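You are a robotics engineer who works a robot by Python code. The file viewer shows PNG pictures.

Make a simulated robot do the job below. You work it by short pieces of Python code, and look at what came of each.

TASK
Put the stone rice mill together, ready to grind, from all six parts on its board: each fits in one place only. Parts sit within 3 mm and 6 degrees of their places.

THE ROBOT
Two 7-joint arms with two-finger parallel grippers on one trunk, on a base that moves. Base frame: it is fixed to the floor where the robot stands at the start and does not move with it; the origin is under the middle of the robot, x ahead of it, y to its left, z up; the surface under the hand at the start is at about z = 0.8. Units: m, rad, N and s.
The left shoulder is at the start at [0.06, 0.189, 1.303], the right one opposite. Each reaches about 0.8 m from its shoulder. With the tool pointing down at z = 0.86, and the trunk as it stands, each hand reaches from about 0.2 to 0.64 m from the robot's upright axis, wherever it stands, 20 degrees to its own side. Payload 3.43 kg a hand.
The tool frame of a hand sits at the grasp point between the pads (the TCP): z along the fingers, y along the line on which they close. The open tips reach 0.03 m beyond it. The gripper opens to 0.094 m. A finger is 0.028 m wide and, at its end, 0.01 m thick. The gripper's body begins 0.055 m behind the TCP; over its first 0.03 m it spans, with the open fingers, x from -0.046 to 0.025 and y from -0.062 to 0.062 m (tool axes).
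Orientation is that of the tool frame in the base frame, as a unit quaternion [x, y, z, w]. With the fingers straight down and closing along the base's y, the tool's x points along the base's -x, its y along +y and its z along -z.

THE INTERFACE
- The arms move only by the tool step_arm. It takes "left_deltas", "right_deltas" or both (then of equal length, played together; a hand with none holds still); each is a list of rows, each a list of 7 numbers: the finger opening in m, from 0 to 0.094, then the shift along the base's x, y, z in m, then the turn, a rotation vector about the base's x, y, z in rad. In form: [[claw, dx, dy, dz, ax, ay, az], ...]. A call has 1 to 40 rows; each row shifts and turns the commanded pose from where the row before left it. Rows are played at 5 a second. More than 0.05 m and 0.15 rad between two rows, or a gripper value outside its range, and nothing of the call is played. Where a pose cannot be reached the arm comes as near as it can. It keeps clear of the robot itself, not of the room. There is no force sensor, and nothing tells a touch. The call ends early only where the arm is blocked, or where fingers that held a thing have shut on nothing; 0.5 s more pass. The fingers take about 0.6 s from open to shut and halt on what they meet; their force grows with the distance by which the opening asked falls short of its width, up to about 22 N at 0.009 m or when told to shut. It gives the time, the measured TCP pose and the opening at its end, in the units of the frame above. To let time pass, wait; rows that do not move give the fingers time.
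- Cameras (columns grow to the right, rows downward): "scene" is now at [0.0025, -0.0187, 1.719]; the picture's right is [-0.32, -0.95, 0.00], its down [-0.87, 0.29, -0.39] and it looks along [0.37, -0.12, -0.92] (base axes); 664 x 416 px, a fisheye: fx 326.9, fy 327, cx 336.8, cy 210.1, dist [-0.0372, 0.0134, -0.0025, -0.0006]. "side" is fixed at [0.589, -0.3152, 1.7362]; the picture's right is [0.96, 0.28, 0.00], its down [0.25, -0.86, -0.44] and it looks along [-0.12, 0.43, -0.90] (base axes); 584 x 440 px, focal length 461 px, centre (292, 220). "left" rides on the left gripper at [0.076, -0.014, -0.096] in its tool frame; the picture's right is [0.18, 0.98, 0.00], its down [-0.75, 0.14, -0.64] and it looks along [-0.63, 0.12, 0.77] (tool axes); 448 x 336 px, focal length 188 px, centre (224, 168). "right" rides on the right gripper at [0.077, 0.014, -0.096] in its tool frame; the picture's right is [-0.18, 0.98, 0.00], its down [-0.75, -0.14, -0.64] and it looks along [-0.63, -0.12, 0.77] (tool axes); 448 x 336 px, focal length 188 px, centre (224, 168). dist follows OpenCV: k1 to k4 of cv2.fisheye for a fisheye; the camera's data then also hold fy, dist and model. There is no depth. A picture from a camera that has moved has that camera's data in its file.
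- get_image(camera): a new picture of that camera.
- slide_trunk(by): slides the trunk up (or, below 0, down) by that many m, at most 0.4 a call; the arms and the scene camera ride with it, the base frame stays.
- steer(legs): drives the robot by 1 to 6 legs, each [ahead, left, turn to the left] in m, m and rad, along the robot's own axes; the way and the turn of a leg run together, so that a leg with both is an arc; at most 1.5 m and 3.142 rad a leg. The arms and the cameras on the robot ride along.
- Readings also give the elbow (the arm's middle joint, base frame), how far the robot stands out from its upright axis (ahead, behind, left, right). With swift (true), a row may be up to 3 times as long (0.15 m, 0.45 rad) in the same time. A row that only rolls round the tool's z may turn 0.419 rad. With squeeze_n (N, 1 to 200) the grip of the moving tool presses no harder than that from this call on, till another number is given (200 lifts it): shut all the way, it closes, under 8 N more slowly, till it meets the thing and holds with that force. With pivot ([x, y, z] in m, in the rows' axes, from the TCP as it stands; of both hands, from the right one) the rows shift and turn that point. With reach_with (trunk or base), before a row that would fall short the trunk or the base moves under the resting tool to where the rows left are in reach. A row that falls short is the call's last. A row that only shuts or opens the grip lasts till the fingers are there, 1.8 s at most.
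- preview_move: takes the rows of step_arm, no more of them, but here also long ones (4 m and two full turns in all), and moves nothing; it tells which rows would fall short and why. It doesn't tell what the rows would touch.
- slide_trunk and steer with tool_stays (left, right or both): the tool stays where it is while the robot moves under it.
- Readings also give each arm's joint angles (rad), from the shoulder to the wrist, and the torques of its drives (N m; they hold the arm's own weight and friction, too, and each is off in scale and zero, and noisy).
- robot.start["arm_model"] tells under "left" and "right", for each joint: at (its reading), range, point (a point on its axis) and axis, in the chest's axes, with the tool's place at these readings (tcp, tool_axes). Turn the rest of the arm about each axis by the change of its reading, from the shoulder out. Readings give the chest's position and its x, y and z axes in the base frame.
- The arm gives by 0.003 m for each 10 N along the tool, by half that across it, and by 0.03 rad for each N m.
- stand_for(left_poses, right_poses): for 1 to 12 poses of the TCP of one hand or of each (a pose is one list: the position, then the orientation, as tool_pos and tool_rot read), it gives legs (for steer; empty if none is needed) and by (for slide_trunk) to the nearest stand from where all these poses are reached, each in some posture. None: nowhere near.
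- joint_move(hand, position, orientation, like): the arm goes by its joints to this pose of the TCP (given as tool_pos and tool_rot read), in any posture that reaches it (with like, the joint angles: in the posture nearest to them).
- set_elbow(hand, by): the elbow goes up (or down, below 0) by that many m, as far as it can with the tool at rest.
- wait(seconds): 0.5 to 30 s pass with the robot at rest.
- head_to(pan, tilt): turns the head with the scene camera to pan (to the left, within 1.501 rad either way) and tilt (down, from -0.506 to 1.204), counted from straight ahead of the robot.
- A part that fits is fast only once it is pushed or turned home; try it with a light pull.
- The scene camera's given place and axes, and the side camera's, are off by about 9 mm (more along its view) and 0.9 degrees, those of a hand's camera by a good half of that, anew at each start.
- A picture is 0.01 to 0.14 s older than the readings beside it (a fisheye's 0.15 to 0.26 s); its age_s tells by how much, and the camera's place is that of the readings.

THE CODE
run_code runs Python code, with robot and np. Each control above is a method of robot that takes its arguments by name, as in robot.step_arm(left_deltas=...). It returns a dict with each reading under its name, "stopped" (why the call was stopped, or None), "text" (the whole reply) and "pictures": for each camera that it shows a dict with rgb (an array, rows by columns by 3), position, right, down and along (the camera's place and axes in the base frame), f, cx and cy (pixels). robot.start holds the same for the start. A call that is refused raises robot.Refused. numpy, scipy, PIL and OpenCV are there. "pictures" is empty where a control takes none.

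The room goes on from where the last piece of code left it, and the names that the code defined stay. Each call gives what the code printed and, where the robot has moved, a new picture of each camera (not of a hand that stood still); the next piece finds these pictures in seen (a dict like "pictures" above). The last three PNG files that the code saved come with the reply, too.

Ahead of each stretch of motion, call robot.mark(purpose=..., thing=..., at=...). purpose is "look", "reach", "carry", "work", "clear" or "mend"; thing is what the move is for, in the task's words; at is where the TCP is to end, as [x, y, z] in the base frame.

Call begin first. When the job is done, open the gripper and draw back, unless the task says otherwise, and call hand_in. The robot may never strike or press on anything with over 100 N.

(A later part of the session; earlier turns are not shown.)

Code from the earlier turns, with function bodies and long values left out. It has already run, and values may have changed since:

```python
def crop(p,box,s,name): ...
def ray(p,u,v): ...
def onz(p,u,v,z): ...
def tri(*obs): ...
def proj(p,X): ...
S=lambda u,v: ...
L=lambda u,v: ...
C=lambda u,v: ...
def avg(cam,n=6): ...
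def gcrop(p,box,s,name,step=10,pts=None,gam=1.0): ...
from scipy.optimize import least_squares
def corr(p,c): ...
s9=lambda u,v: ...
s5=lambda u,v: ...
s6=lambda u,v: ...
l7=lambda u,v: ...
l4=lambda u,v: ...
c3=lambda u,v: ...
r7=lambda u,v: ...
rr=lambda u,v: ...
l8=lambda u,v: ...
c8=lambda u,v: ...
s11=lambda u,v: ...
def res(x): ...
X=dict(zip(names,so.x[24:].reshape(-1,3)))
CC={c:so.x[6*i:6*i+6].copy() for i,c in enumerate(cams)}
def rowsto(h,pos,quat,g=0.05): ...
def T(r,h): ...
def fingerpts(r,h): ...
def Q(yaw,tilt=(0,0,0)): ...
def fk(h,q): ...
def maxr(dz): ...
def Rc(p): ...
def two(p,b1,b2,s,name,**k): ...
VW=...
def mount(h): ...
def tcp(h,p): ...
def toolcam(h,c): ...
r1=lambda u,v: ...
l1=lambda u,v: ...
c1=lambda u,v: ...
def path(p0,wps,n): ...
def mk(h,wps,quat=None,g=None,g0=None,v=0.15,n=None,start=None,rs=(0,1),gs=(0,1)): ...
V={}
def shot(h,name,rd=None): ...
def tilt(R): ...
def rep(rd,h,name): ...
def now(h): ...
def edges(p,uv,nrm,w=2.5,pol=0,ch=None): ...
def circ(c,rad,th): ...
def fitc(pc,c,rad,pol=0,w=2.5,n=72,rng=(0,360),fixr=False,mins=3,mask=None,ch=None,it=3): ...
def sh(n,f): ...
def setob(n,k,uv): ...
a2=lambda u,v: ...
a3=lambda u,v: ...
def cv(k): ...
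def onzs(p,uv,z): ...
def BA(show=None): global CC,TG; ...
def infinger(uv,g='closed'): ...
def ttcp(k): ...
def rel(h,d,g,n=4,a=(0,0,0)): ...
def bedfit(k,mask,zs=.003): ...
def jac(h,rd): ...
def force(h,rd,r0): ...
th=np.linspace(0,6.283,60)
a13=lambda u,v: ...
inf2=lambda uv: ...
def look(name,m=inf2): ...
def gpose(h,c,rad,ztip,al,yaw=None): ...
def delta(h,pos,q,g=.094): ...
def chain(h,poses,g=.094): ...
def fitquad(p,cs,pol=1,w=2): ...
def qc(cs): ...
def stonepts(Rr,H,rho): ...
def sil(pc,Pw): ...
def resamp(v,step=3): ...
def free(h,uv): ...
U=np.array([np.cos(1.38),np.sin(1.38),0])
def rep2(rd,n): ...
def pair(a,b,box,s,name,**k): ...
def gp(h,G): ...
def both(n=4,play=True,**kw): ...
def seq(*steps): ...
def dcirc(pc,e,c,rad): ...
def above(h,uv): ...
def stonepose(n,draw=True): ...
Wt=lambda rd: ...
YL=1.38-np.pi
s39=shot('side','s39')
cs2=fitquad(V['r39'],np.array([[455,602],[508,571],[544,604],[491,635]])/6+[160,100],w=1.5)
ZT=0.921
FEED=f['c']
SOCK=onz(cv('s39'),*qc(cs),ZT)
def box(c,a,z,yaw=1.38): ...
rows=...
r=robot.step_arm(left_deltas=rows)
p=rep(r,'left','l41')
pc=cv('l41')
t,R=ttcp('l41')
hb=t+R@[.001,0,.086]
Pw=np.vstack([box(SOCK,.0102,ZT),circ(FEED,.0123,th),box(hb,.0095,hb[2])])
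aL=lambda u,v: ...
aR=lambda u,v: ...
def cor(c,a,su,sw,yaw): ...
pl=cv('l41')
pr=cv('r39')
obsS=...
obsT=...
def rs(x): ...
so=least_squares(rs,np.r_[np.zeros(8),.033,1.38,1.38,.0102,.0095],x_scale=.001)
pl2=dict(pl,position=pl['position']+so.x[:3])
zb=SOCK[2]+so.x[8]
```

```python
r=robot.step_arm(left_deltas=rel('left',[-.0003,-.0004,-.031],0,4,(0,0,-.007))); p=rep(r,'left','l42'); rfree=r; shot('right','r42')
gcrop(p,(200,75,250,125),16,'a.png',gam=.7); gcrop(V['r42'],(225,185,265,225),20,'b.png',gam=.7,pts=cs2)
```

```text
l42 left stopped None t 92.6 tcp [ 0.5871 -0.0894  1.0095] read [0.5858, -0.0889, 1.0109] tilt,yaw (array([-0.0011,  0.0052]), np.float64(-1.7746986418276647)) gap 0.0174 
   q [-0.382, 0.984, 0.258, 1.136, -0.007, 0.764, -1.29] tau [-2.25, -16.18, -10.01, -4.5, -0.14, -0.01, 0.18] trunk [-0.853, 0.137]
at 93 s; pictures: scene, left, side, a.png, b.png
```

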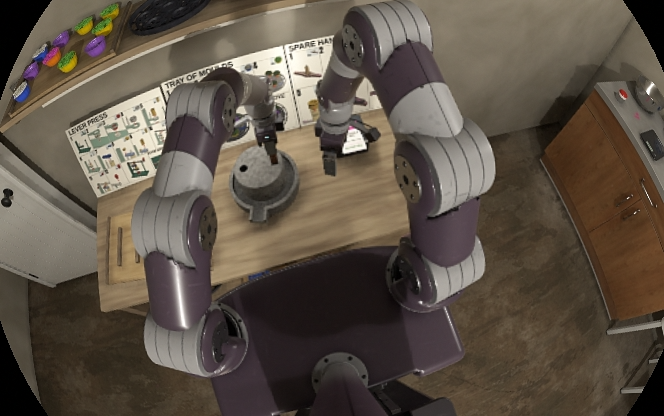

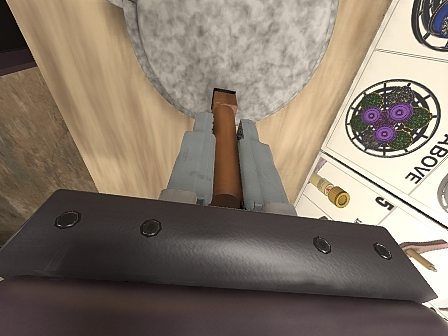

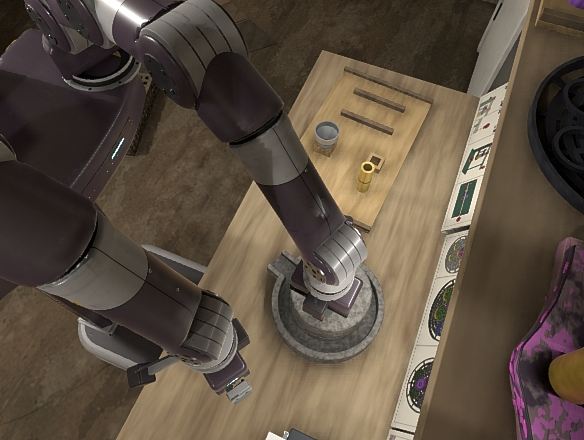

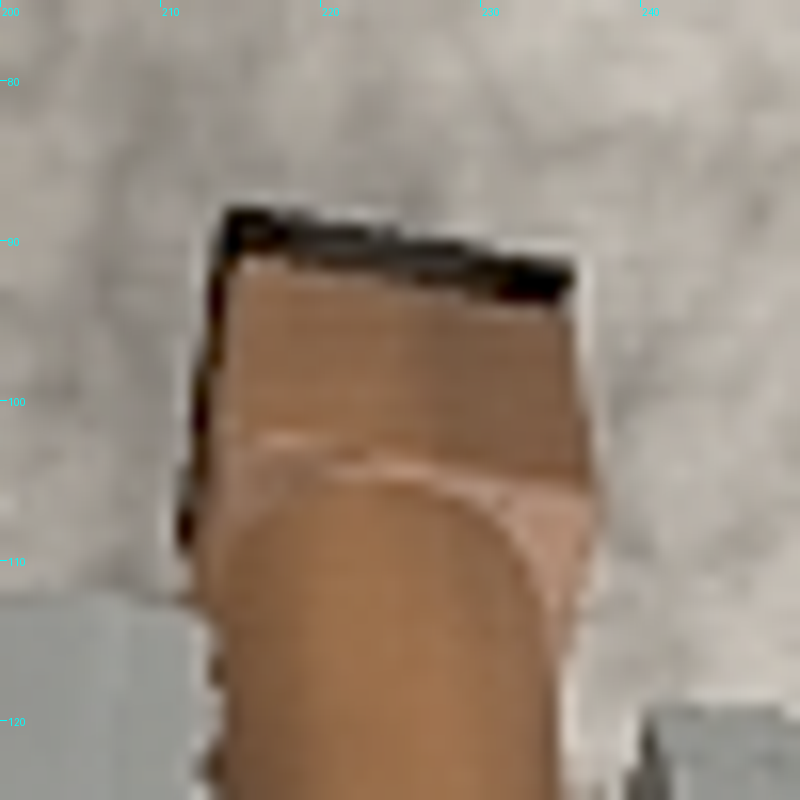

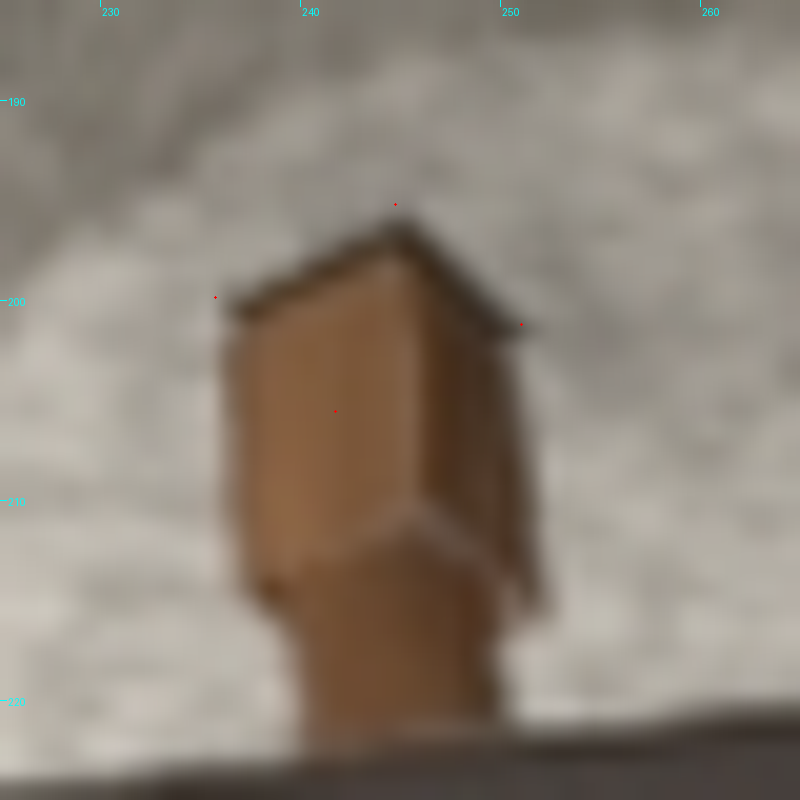

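```python
VW['l42']=('left',V['l42']); pl=cv('l42'); a16=lambda u,v:np.array([200+u/16,75+v/16])
obsS=[(0,(1,-1),a16(220,201)),(0,(1,1),a16(580,263)),(0,(-1,-1),a16(170,552))]+obsS[3:]
a20=lambda u,v:np.array([225+u/20,185+v/20])
obsT=obsT[:2]+[(1,(-1,1),a20(220,340)),(1,(-1,-1),a20(402,250)),(1,(1,-1),a20(518,360))]
so=least_squares(rs,np.r_[np.zeros(8),.005,1.38,1.38,.0102,.0095],x_scale=.001); print(so.x)
d=-so.x[6:9]; d[:2]=np.clip(d[:2],-.001,.001)
r=robot.step_arm(left_deltas=[[0,float(d[0]),float(d[1]),-.002,0,0,0]]+[[0,0,0,-.003,0,0,0]]*3); p=rep(r,'left','l43'); F=force('left',r,rfree); print(F)
if F[2]>-4:
    r=robot.step_arm(left_deltas=rel('left',[0,0,-.018],0,4)); p=rep(r,'left','l44'); print(force('left',r,rfree))
shot('right','r44'); gcrop(p,(200,75,250,125),16,'a.png',gam=.7); gcrop(V['r44'],(225,185,265,225),20,'b.png',gam=.7,pts=cs2)
```

```text
[-0.0023 -0.0008 -0.0009 -0.0003  0.0003  0.001  -0.0001 -0.0005  0.0051  1.3768  1.3687  0.0102  0.0097]
l43 left stopped None t 93.7 tcp [ 0.5858 -0.0889  0.9978] read [0.5856, -0.0888, 0.9983] tilt,yaw (array([-0.0014,  0.0052]), np.float64(-1.772896579407646)) gap 0.0174 
   q [-0.38, 1.009, 0.264, 1.126, -0.007, 0.747, -1.292] tau [-2.03, -16.86, -10.1, -4.37, -0.1, 0.0, 0.1] trunk [-0.853, 0.137]
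[-0.1  0.2  1. ]
l44 left stopped None t 94.8 tcp [ 0.5858 -0.0883  0.9801] read [0.5854, -0.0888, 0.9799] tilt,yaw (array([-0.0023,  0.0045]), np.float64(-1.7747521560559196)) gap 0.0174 
   q [-0.38, 1.051, 0.269, 1.1, -0.007, 0.724, -1.292] tau [-2.31, -16.61, -9.6, -4.24, -0.22, -0.02, 0.19] trunk [-0.853, 0.137]
[-0.1  0.2  0.2]
at 95 s; pictures: scene, left, side, a.png, b.png
```

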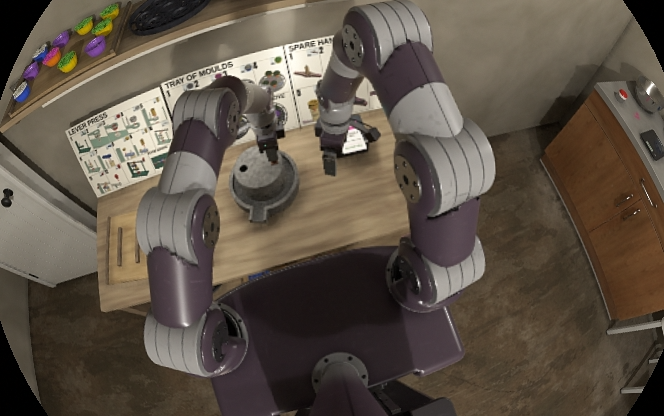

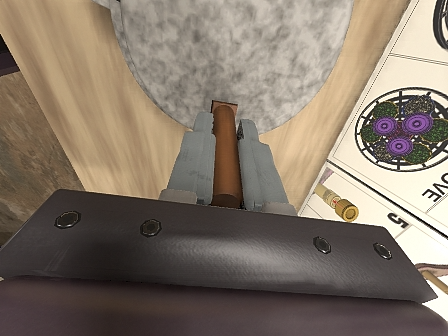

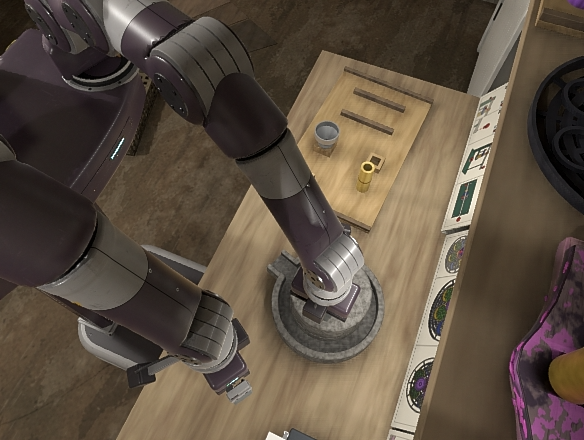

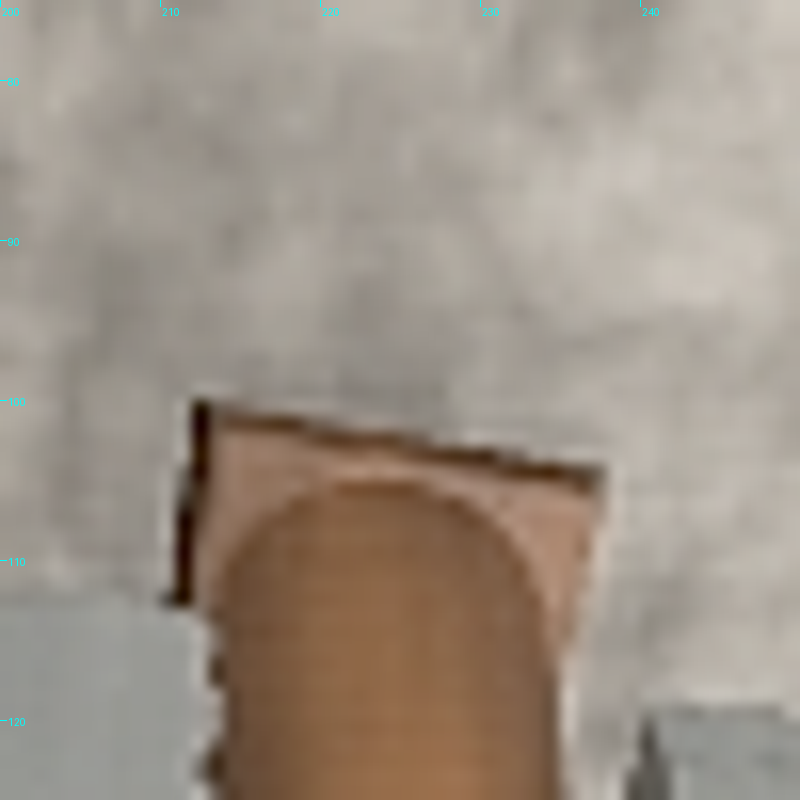

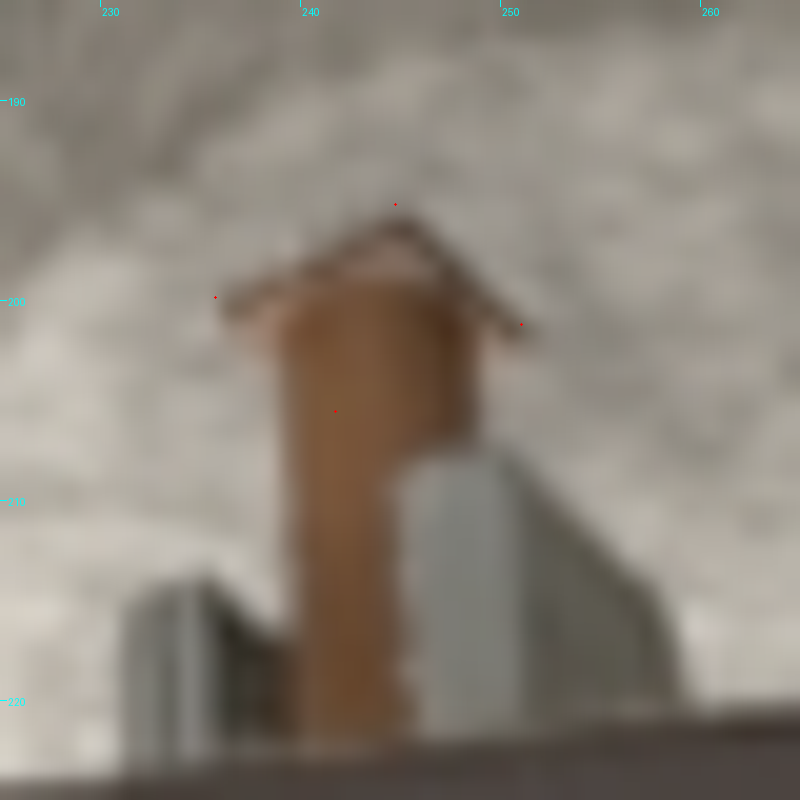

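```python
robot.mark(purpose="work",thing="press the handle home",at=[0.585,-0.0885,0.977])
r=robot.step_arm(left_deltas=rel('left',[0,0,-.008],0,3)); p=rep(r,'left','l45'); print(force('left',r,rfree))
shot('right','r45'); pair(V['l44'],V['l45'],(190,90,260,215),4,'a.png',gam=.7); gcrop(V['r45'],(225,185,265,225),20,'b.png',gam=.7,pts=cs2)
```

```text
l45 left stopped None t 95.6 tcp [ 0.5855 -0.0896  0.9776] read [0.5839, -0.0891, 0.9776] tilt,yaw (array([-0.0002,  0.0094]), np.float64(-1.773967720593919)) gap 0.0174 
   q [-0.382, 1.065, 0.265, 1.087, -0.01, 0.726, -1.286] tau [-2.35, -11.08, -6.11, -2.59, -0.08, -0.42, 0.17] trunk [-0.853, 0.137]
[  1.5  -1.1 -11.7]
at 96 s; pictures: scene, left, side, a.png, b.png
```

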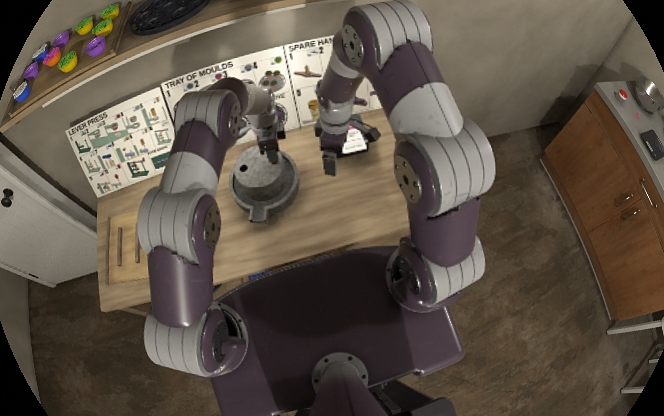

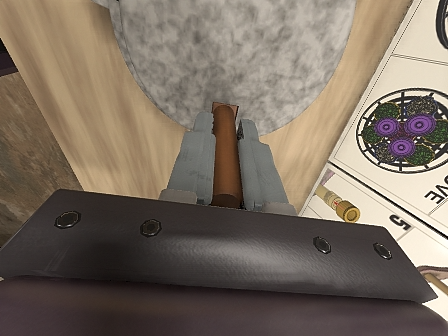

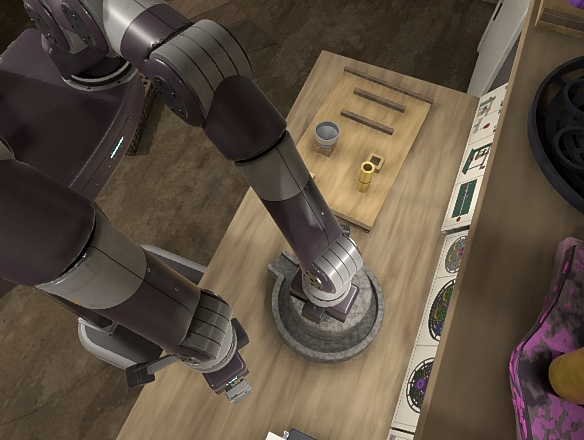

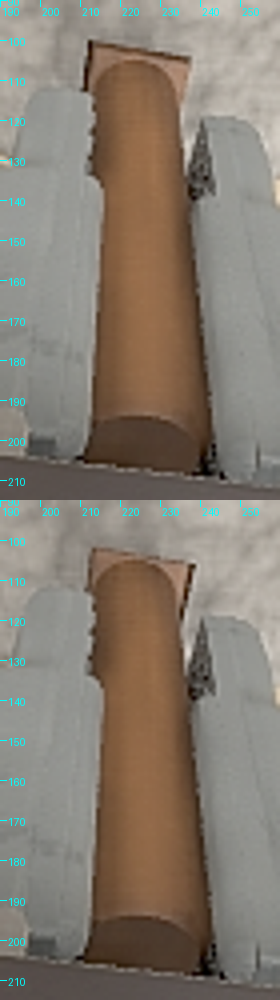

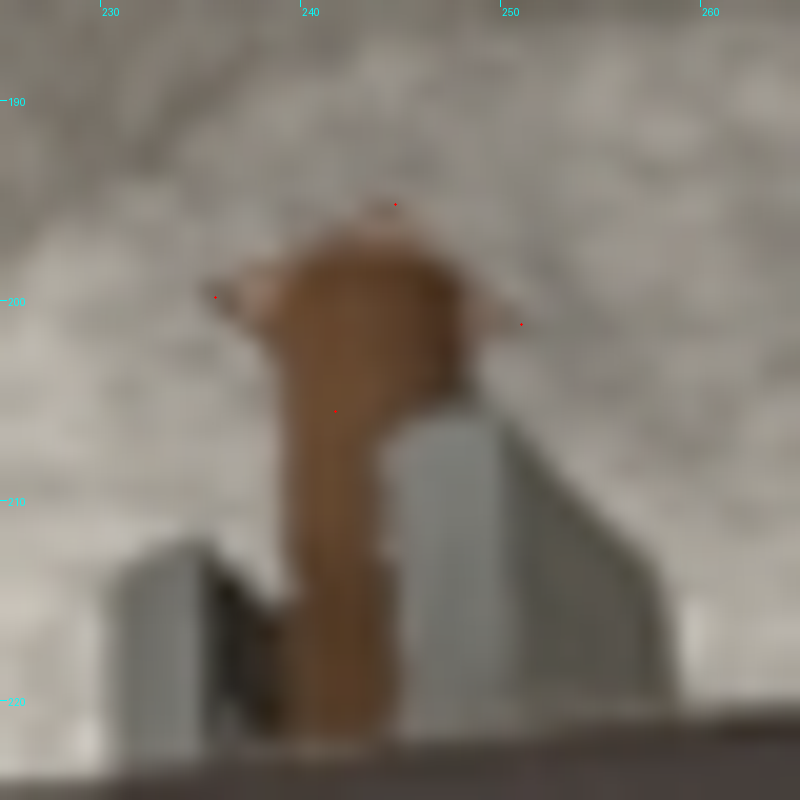

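```python
robot.mark(purpose="work",thing="try the handle with a light pull",at=[0.585,-0.0885,0.98])
r=robot.step_arm(left_deltas=rel('left',[0,0,.010],0,3)); p=rep(r,'left','l46'); print(force('left',r,rfree))
pair(V['l45'],V['l46'],(200,90,250,120),14,'a.png',gam=.7)
pc=cv('s39'); gcrop(s39,(305,300,335,328),30,'b.png',gam=.5,pts=proj(pc,np.vstack([box(SOCK,.0102,ZT),box(SOCK,.0102,ZT-.026)])))
```

```text
l46 left stopped None t 96.6 tcp [ 0.5853 -0.0896  0.9817] read [0.5844, -0.0877, 0.9825] tilt,yaw (array([-0.0008,  0.0053]), np.float64(-1.7729759172655704)) gap 0.0174 
   q [-0.382, 1.042, 0.271, 1.107, -0.007, 0.724, -1.29] tau [-1.95, -16.1, -9.77, -4.55, -0.13, 0.11, 0.13] trunk [-0.853, 0.137]
[-0.3  0.5  0.2]
at 97 s; pictures: scene, left, side, a.png, b.png
```

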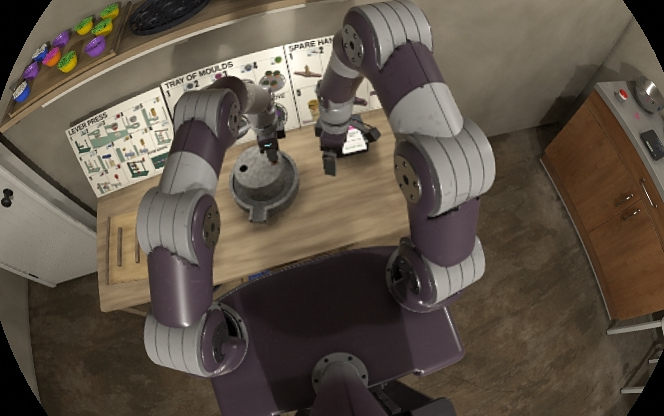

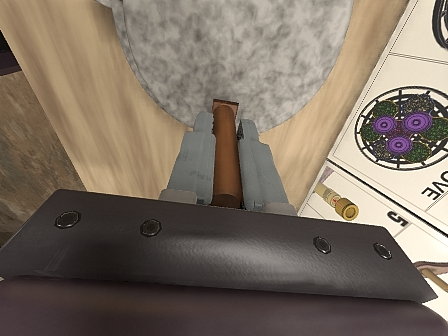

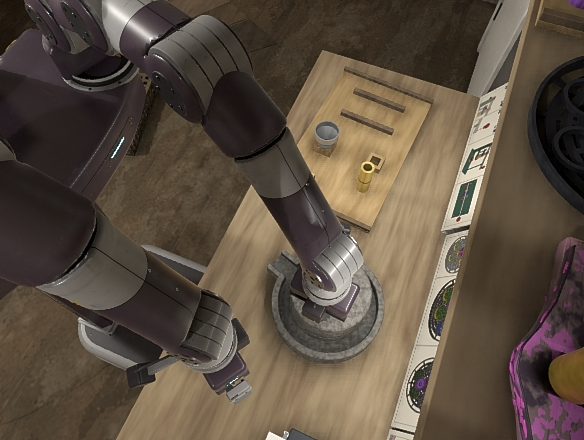

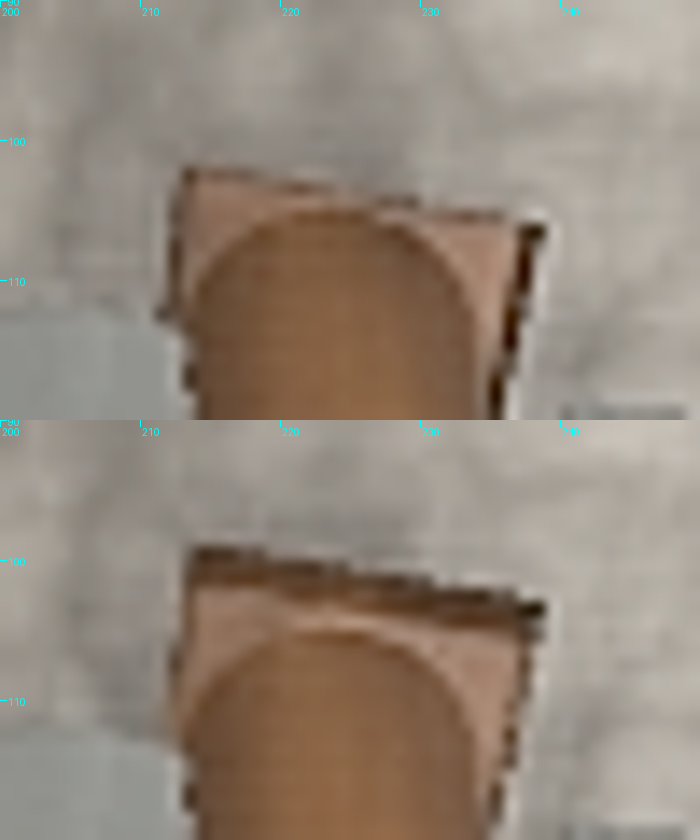

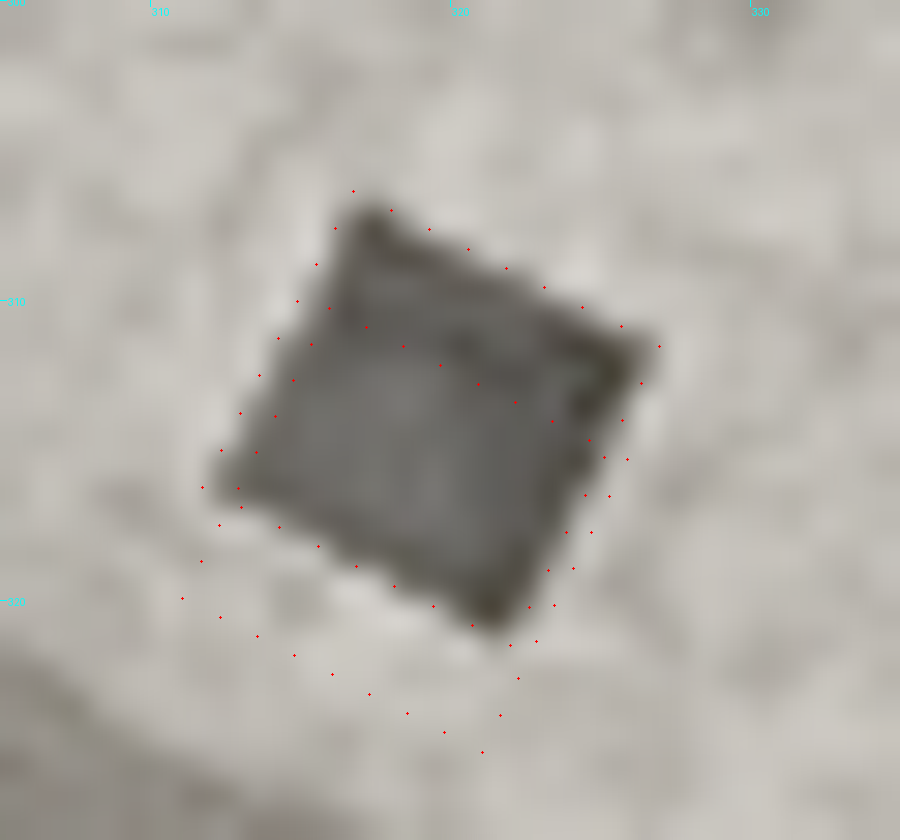

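```python
robot.mark(purpose="work",thing="seat the handle on the floor of its socket",at=[0.585,-0.0885,0.978])
r=robot.step_arm(left_deltas=rel('left',[0,0,-.006],0,3)); p=rep(r,'left','l47'); print(force('left',r,rfree))
robot.mark(purpose="clear",thing="handle",at=[0.585,-0.0885,0.978])
r=robot.step_arm(left_deltas=[[0.05,0,0,0,0,0,0]]); p=rep(r,'left','l48')
robot.mark(purpose="reach",thing="brass grip sleeve of the rice mill",at=[0.601,0.2624,0.880])
rows=mk('left',[[0.587,-0.077,0.995],[0.596,-0.03,1.012],[0.600,0.09,1.0],[0.6005,0.203,0.95]],Q(YL),g=.056,g0=.05,v=0.14)
r=robot.step_arm(left_deltas=rows); p=rep(r,'left','l49'); VW['l49']=('left',p); s49=shot('side','s49'); shot('right','r49')
gcrop(p,(190,0,280,70),11,'a.png',gam=.6,pts=proj(cv('l49'),np.vstack([circ(X['sleevetop'],.0096,th),circ(X['sleevetop']-[0,0,.084],.0096,th)])))
gcrop(s49,(280,250,370,340),10,'b.png',gam=.8,pts=proj(cv('side'),circ(SOCK+[0,0,.094],.007,th)))
```

```text
l47 left stopped None t 97.4 tcp [ 0.5856 -0.0879  0.9779] read [0.5864, -0.088, 0.9767] tilt,yaw (array([0.0003, 0.0069]), np.float64(-1.772949580833878)) gap 0.0174 
   q [-0.382, 1.059, 0.269, 1.093, -0.01, 0.724, -1.288] tau [-2.37, -15.27, -9.07, -3.92, -0.03, -0.06, 0.15] trunk [-0.853, 0.137]
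[-0.1 -0.5 -2.3]
l48 left stopped None t 97.9 tcp [ 0.5862 -0.089   0.9757] read [0.585, -0.0891, 0.9762] tilt,yaw (array([-0.0025,  0.0091]), np.float64(-1.7726070982592173)) gap 0.0502 
   q [-0.382, 1.063, 0.267, 1.091, -0.01, 0.724, -1.286] tau [-2.15, -16.82, -9.39, -3.98, -0.06, -0.02, 0.11] trunk [-0.853, 0.137]
l49 left stopped None t 101.4 tcp [0.6    0.2021 0.9503] read [0.5996, 0.2029, 0.9515] tilt,yaw (array([ 0.0057, -0.0074]), np.float64(-1.757468158288675)) gap 0.0565 
   q [0.227, 0.976, 0.386, 1.23, 0.014, 0.543, -1.902] tau [-2.14, -15.59, -9.11, -3.55, -0.16, 0.13, 0.2] trunk [-0.853, 0.137]
at 101 s; pictures: scene, left, side, a.png, b.png
```

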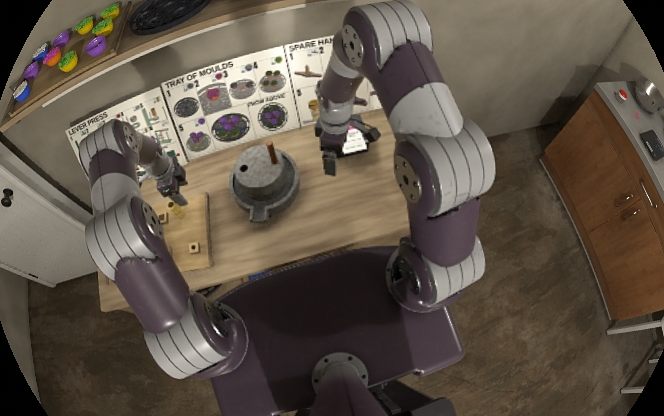

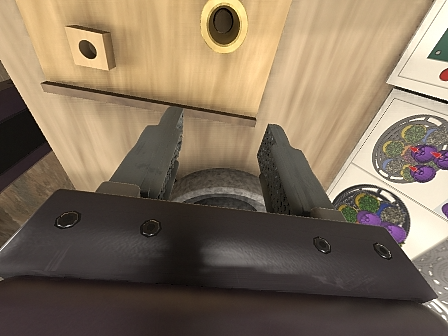

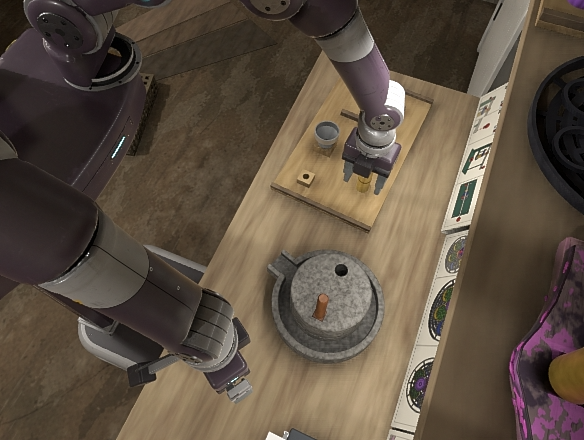

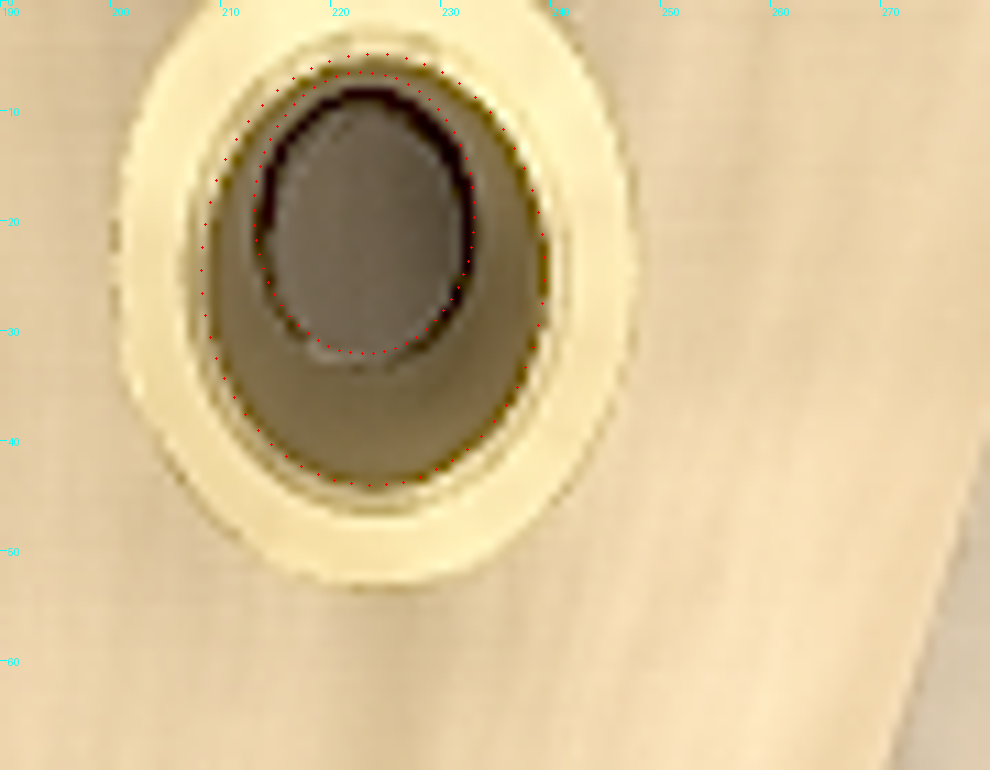

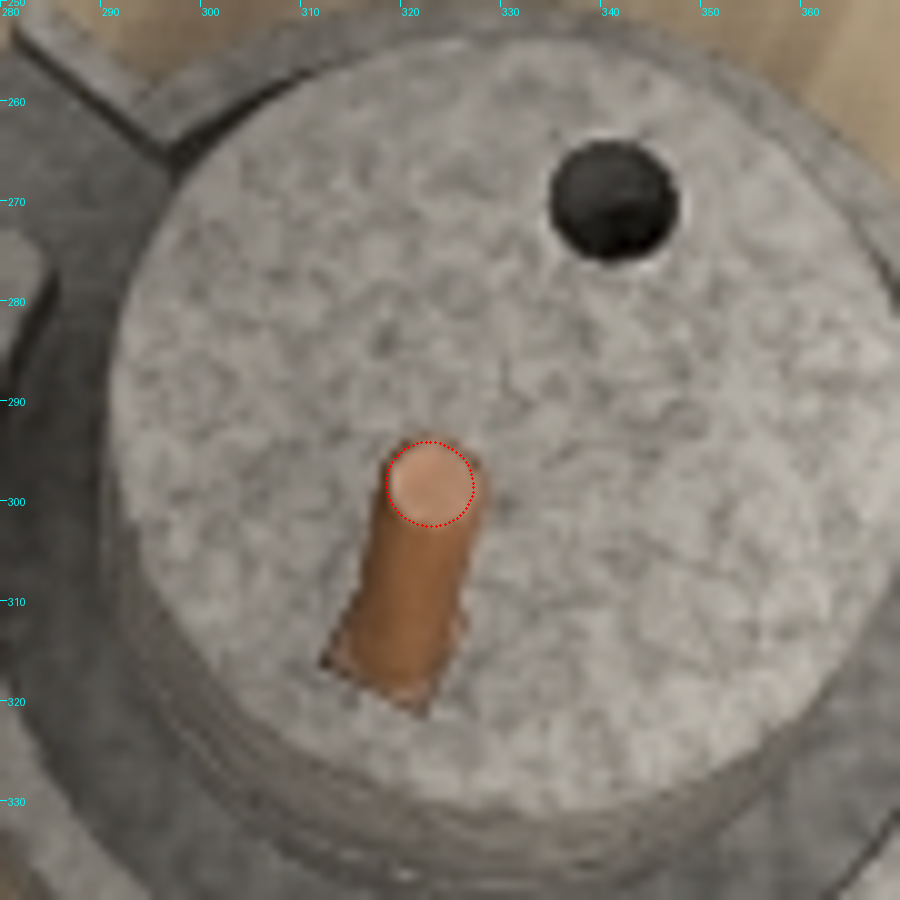

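```python
f=fitc(cv('l49'),X['sleevetop'],.0096,1); sh('top',f); SL=f['c']
rows=mk('left',[[SL[0]-.001,SL[1]-.012,0.932],[SL[0],SL[1],0.905],[SL[0],SL[1],0.880]],Q(YL),g=.05,g0=.056,n=7)+[[0,0,0,0,0,0,0]]
r=robot.step_arm(left_deltas=rows); p=rep(r,'left','l50'); VW['l50']=('left',p)
tc=toolcam('left',CC['left']); tc['rgb']=p['rgb']; t,R=ttcp('l50'); zt_=t[2]-.8932; zb_=t[2]-.809
gcrop(p,(170,80,280,205),8,'a.png',gam=.8,pts=proj(tc,np.vstack([circ([0,0,zt_],.0096,th),circ([0,0,zt_],.0146,th),circ([0,0,zb_],.0146,th)])))
print(robot.preview_move(left_deltas=chain('left',[([0.601,0.262,1.0],Q(YL)),([0.597,0.05,1.115],Q(YL)),([0.585,-0.087,1.11],Q(YL)),([0.585,-0.087,0.99],Q(YL))],0))['text'])
```

```text
top [0.6012 0.2621 0.8932] r 0.00964 uv [224.28  26.  ] n 72 rms 7e-05
l50 left stopped None t 103.9 tcp [0.601  0.2638 0.8801] read [0.6, 0.2632, 0.8807] tilt,yaw (array([-0.0034, -0.001 ]), np.float64(-1.7619018637485042)) gap 0.0296 
   q [0.349, 1.232, 0.34, 1.021, -0.002, 0.55, -2.012] tau [-1.99, -16.2, -8.65, -3.51, -0.17, 0.02, 0.15] trunk [-0.853, 0.137]
every row is in reach
at 104 s; pictures: scene, left, side, a.png
```

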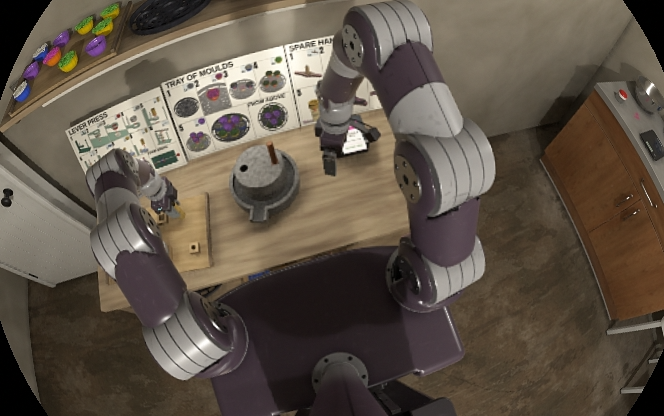

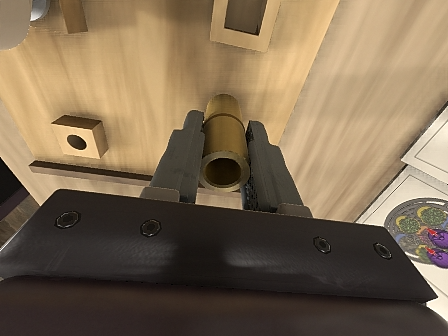

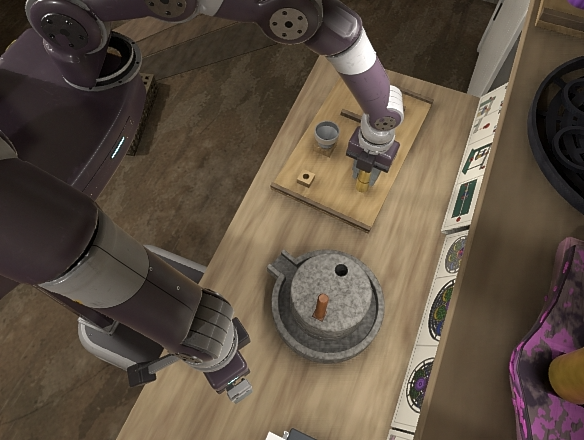

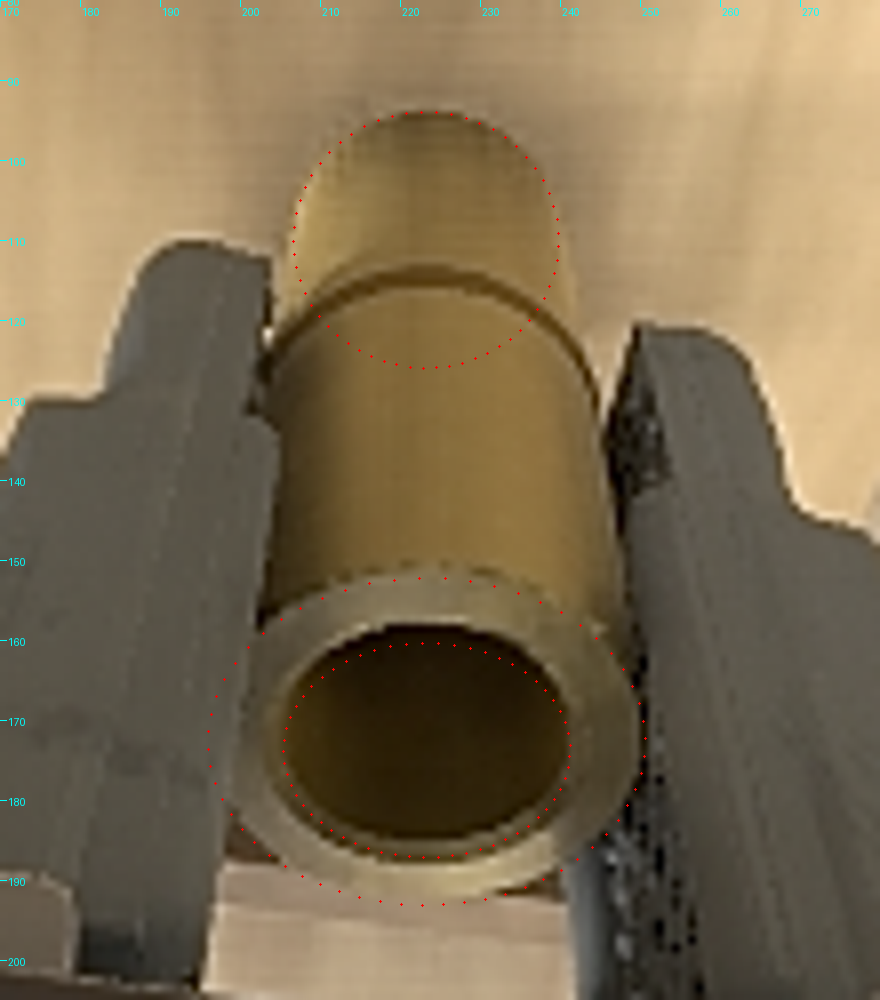

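```python
robot.mark(purpose="carry",thing="brass grip sleeve onto the handle",at=[0.585,-0.0875,0.992])
rows=mk('left',[[0.601,0.258,0.91],[0.599,0.19,1.0],[0.591,0.03,1.095],[0.5865,-0.05,1.104],[0.5848,-0.087,1.096]],Q(YL),g=0,v=0.145)
print(robot.preview_move(left_deltas=rows)['text'])
r=robot.step_arm(left_deltas=rows); p=rep(r,'left','l51'); VW['l51']=('left',p); rfree=r; c51=shot('scene','c51'); s51=shot('side','s51')
pc=cv('l51'); t,R=ttcp('l51'); sb=t+R@[0,0,zb_]
Pw=np.vstack([box(SOCK,.0102,ZT),circ(SOCK+[0,0,.094],.0087,th)])
gcrop(p,(195,55,255,125),14,'a.png',gam=.7,pts=proj(pc,Pw))
pcs=corr(c51,CC['scene']); u0,v0=proj(pcs,SOCK+[0,0,.094])[0].astype(int); print(u0,v0); gcrop(c51,(u0-20,v0-20,u0+20,v0+25),22,'b.png',gam=.7)
VW['l48']=('left',V['l48']); gcrop(V['l48'],(190,90,260,215),8,'c.png',gam=.7,pts=proj(cv('l48'),np.vstack([box(SOCK,.0102,ZT),circ(SOCK+[0,0,.092],.007,th)])))
```

```text
every row is in reach
l51 left stopped None t 108.1 tcp [ 0.5838 -0.0878  1.0956] read [0.5852, -0.0869, 1.0965] tilt,yaw (array([-0.0034,  0.0011]), np.float64(-1.762613706345611)) gap 0.0296 
   q [-0.379, 0.798, 0.248, 1.187, 0.0, 0.909, -1.288] tau [-2.07, -15.96, -10.1, -4.82, -0.12, 0.11, 0.12] trunk [-0.853, 0.137]
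269 143
at 108 s; pictures: scene, left, side, a.png, b.png, c.png
```

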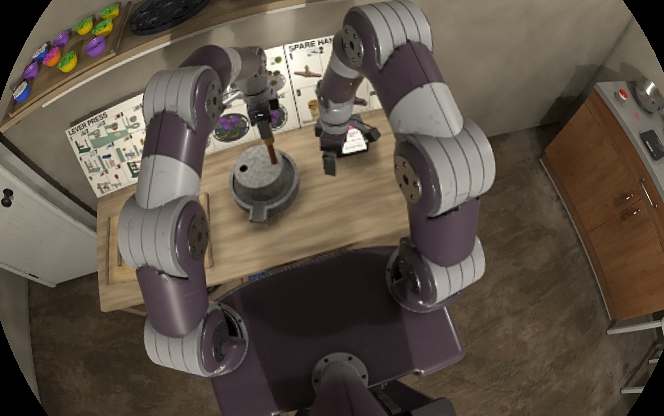

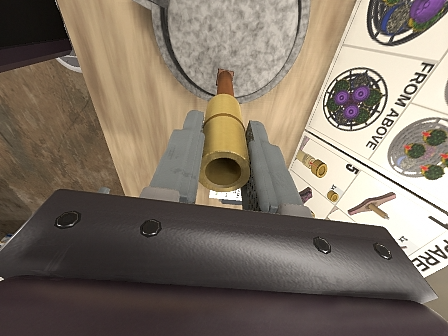

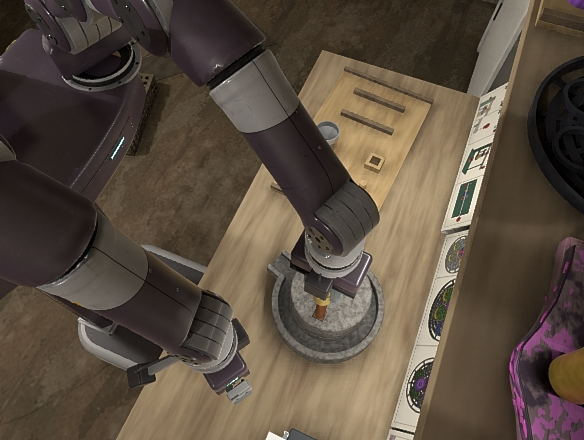

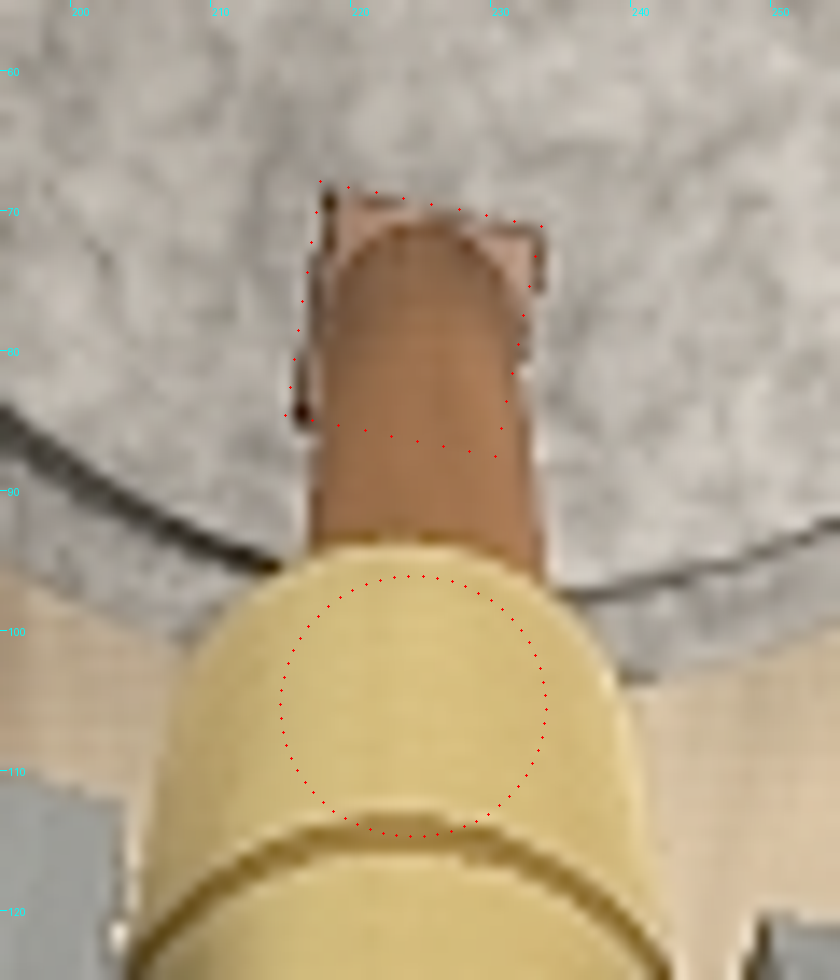

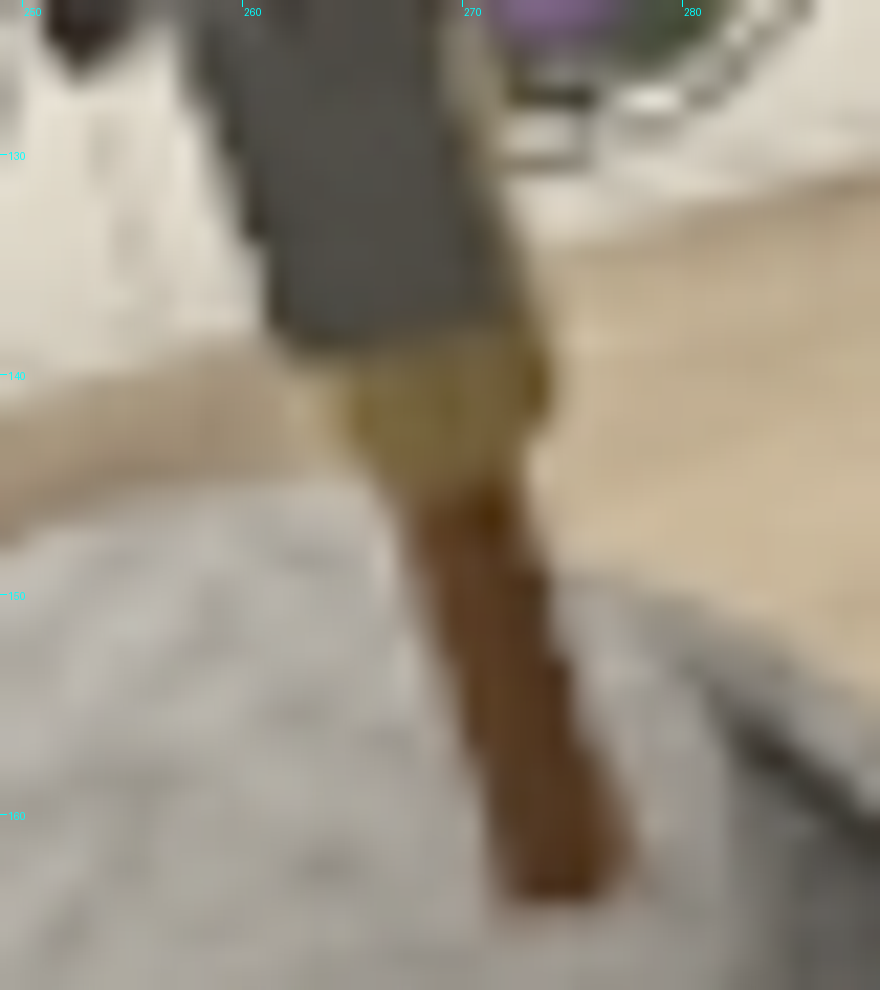

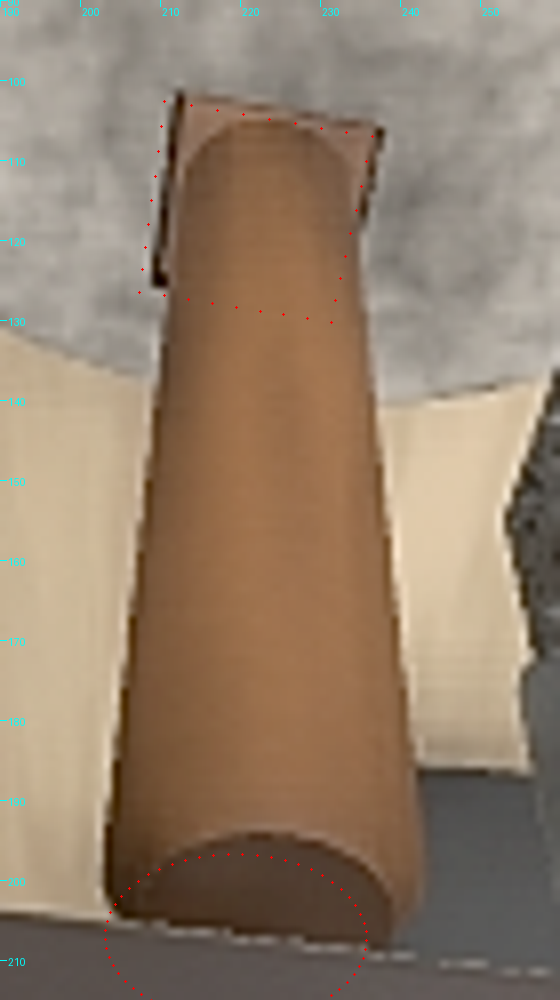

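```python
def cyl_off(pc,c,rad,z0,z1,n=12,w=2,pol=0,ch=None):
    d=np.array(c)[:2]-pc['position'][:2]; D=np.linalg.norm(d); d/=D; nn=np.array([d[1],-d[0]]); zs=np.linspace(z0,z1,n); out=[];E=[]
    for sgn in(1,-1):
        m=sgn*nn*np.sqrt(1-(rad/D)**2)-d*rad/D
        Pw=np.c_[np.tile(c[:2]+rad*m,(n,1)),zs]; uv=proj(pc,Pw); tt=proj(pc,Pw+[0,0,.001])-uv; nr=np.stack([tt[:,1],-tt[:,0]],1); nr/=np.linalg.norm(nr,axis=1)[:,None]
        g=((proj(pc,Pw+[*(sgn*nn*.001),0])-uv)*nr).sum(1); nr*=np.sign(g)[:,None]; e,st=edges(pc,uv,nr,w,pol,ch); out.append(sgn*((e-uv)*nr).sum(1)/abs(g)); E+=list(e)
    print(' dir',nn.round(2),'z',z0,z1,'centre mm',((out[0]+out[1])/2).round(1),'dr',((out[0]-out[1])/2).mean().round(2)); return E
print('scene'); E=cyl_off(pcs,SOCK,.0087,.93,.99,pol=1)+cyl_off(pcs,SOCK,.0148,1.027,1.05,5,pol=1)
pside=corr(s51,CC['side']); print('side'); E2=cyl_off(pside,SOCK,.0087,.94,.98,6,pol=1,ch=[0,0,1]); 
f=fitc(pside,[*SOCK[:2],1.0255],.0148,1,ch=[0,-1,1],rng=(190,350),fixr=True,n=20); sh('sleeve bottom',f); E2+=list(f['e'])
f=fitc(corr(s49,CC['side']),SOCK+[0,0,.091],.0087,1,ch=[-1,0,1],rng=(0,180),fixr=True,n=20); sh('handle top',f)
print('left'); cyl_off(cv('l51'),SOCK,.0087,.94,.985,8,pol=1,ch=[0,0,1]); f=fitc(cv('l51'),sb+[0,0,.001],.0148,1,ch=[0,-1,0.5],rng=(0,160),fixr=True,n=20); sh('sleeve bottom',f); print(SOCK)
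gcrop(s51,(300,280,345,330),18,'a.png',gam=.7,pts=E2)
```

```text
scene
 dir [-0.07 -1.  ] z 0.93 0.99 centre mm [-1.9 -1.6 -1.6 -2.6 -2.7 -2.1 -1.8 -2.4 -2.8 -2.3 -2.1 -2.3] dr -0.4
 dir [-0.07 -1.  ] z 1.027 1.05 centre mm [ 0.9  1.3 -1.2 -1.7 -1.7] dr -0.48
side
 dir [1.   0.04] z 0.94 0.98 centre mm [ 0.1  2.   0.7  0.4  0.4 -1.2] dr 0.68
sleeve bottom [ 0.5832 -0.0878  1.0255] r 0.0148 uv [322.44 296.8 ] n 20 rms 0.00029
handle top [ 0.5854 -0.0873  1.012 ] r 0.0087 uv [323.28 299.41] n 20 rms 0.00026
left
 dir [-1. -0.] z 0.94 0.985 centre mm [ 0.4  0.4  0.1 -1.  -0.7 -0.8 -1.  -1. ] dr 0.57
sleeve bottom [ 0.5838 -0.0874  1.0255] r 0.0148 uv [223.62 111.05] n 20 rms 0.00011
[ 0.5846 -0.0868  0.921 ]
at 108 s; pictures: a.png
```

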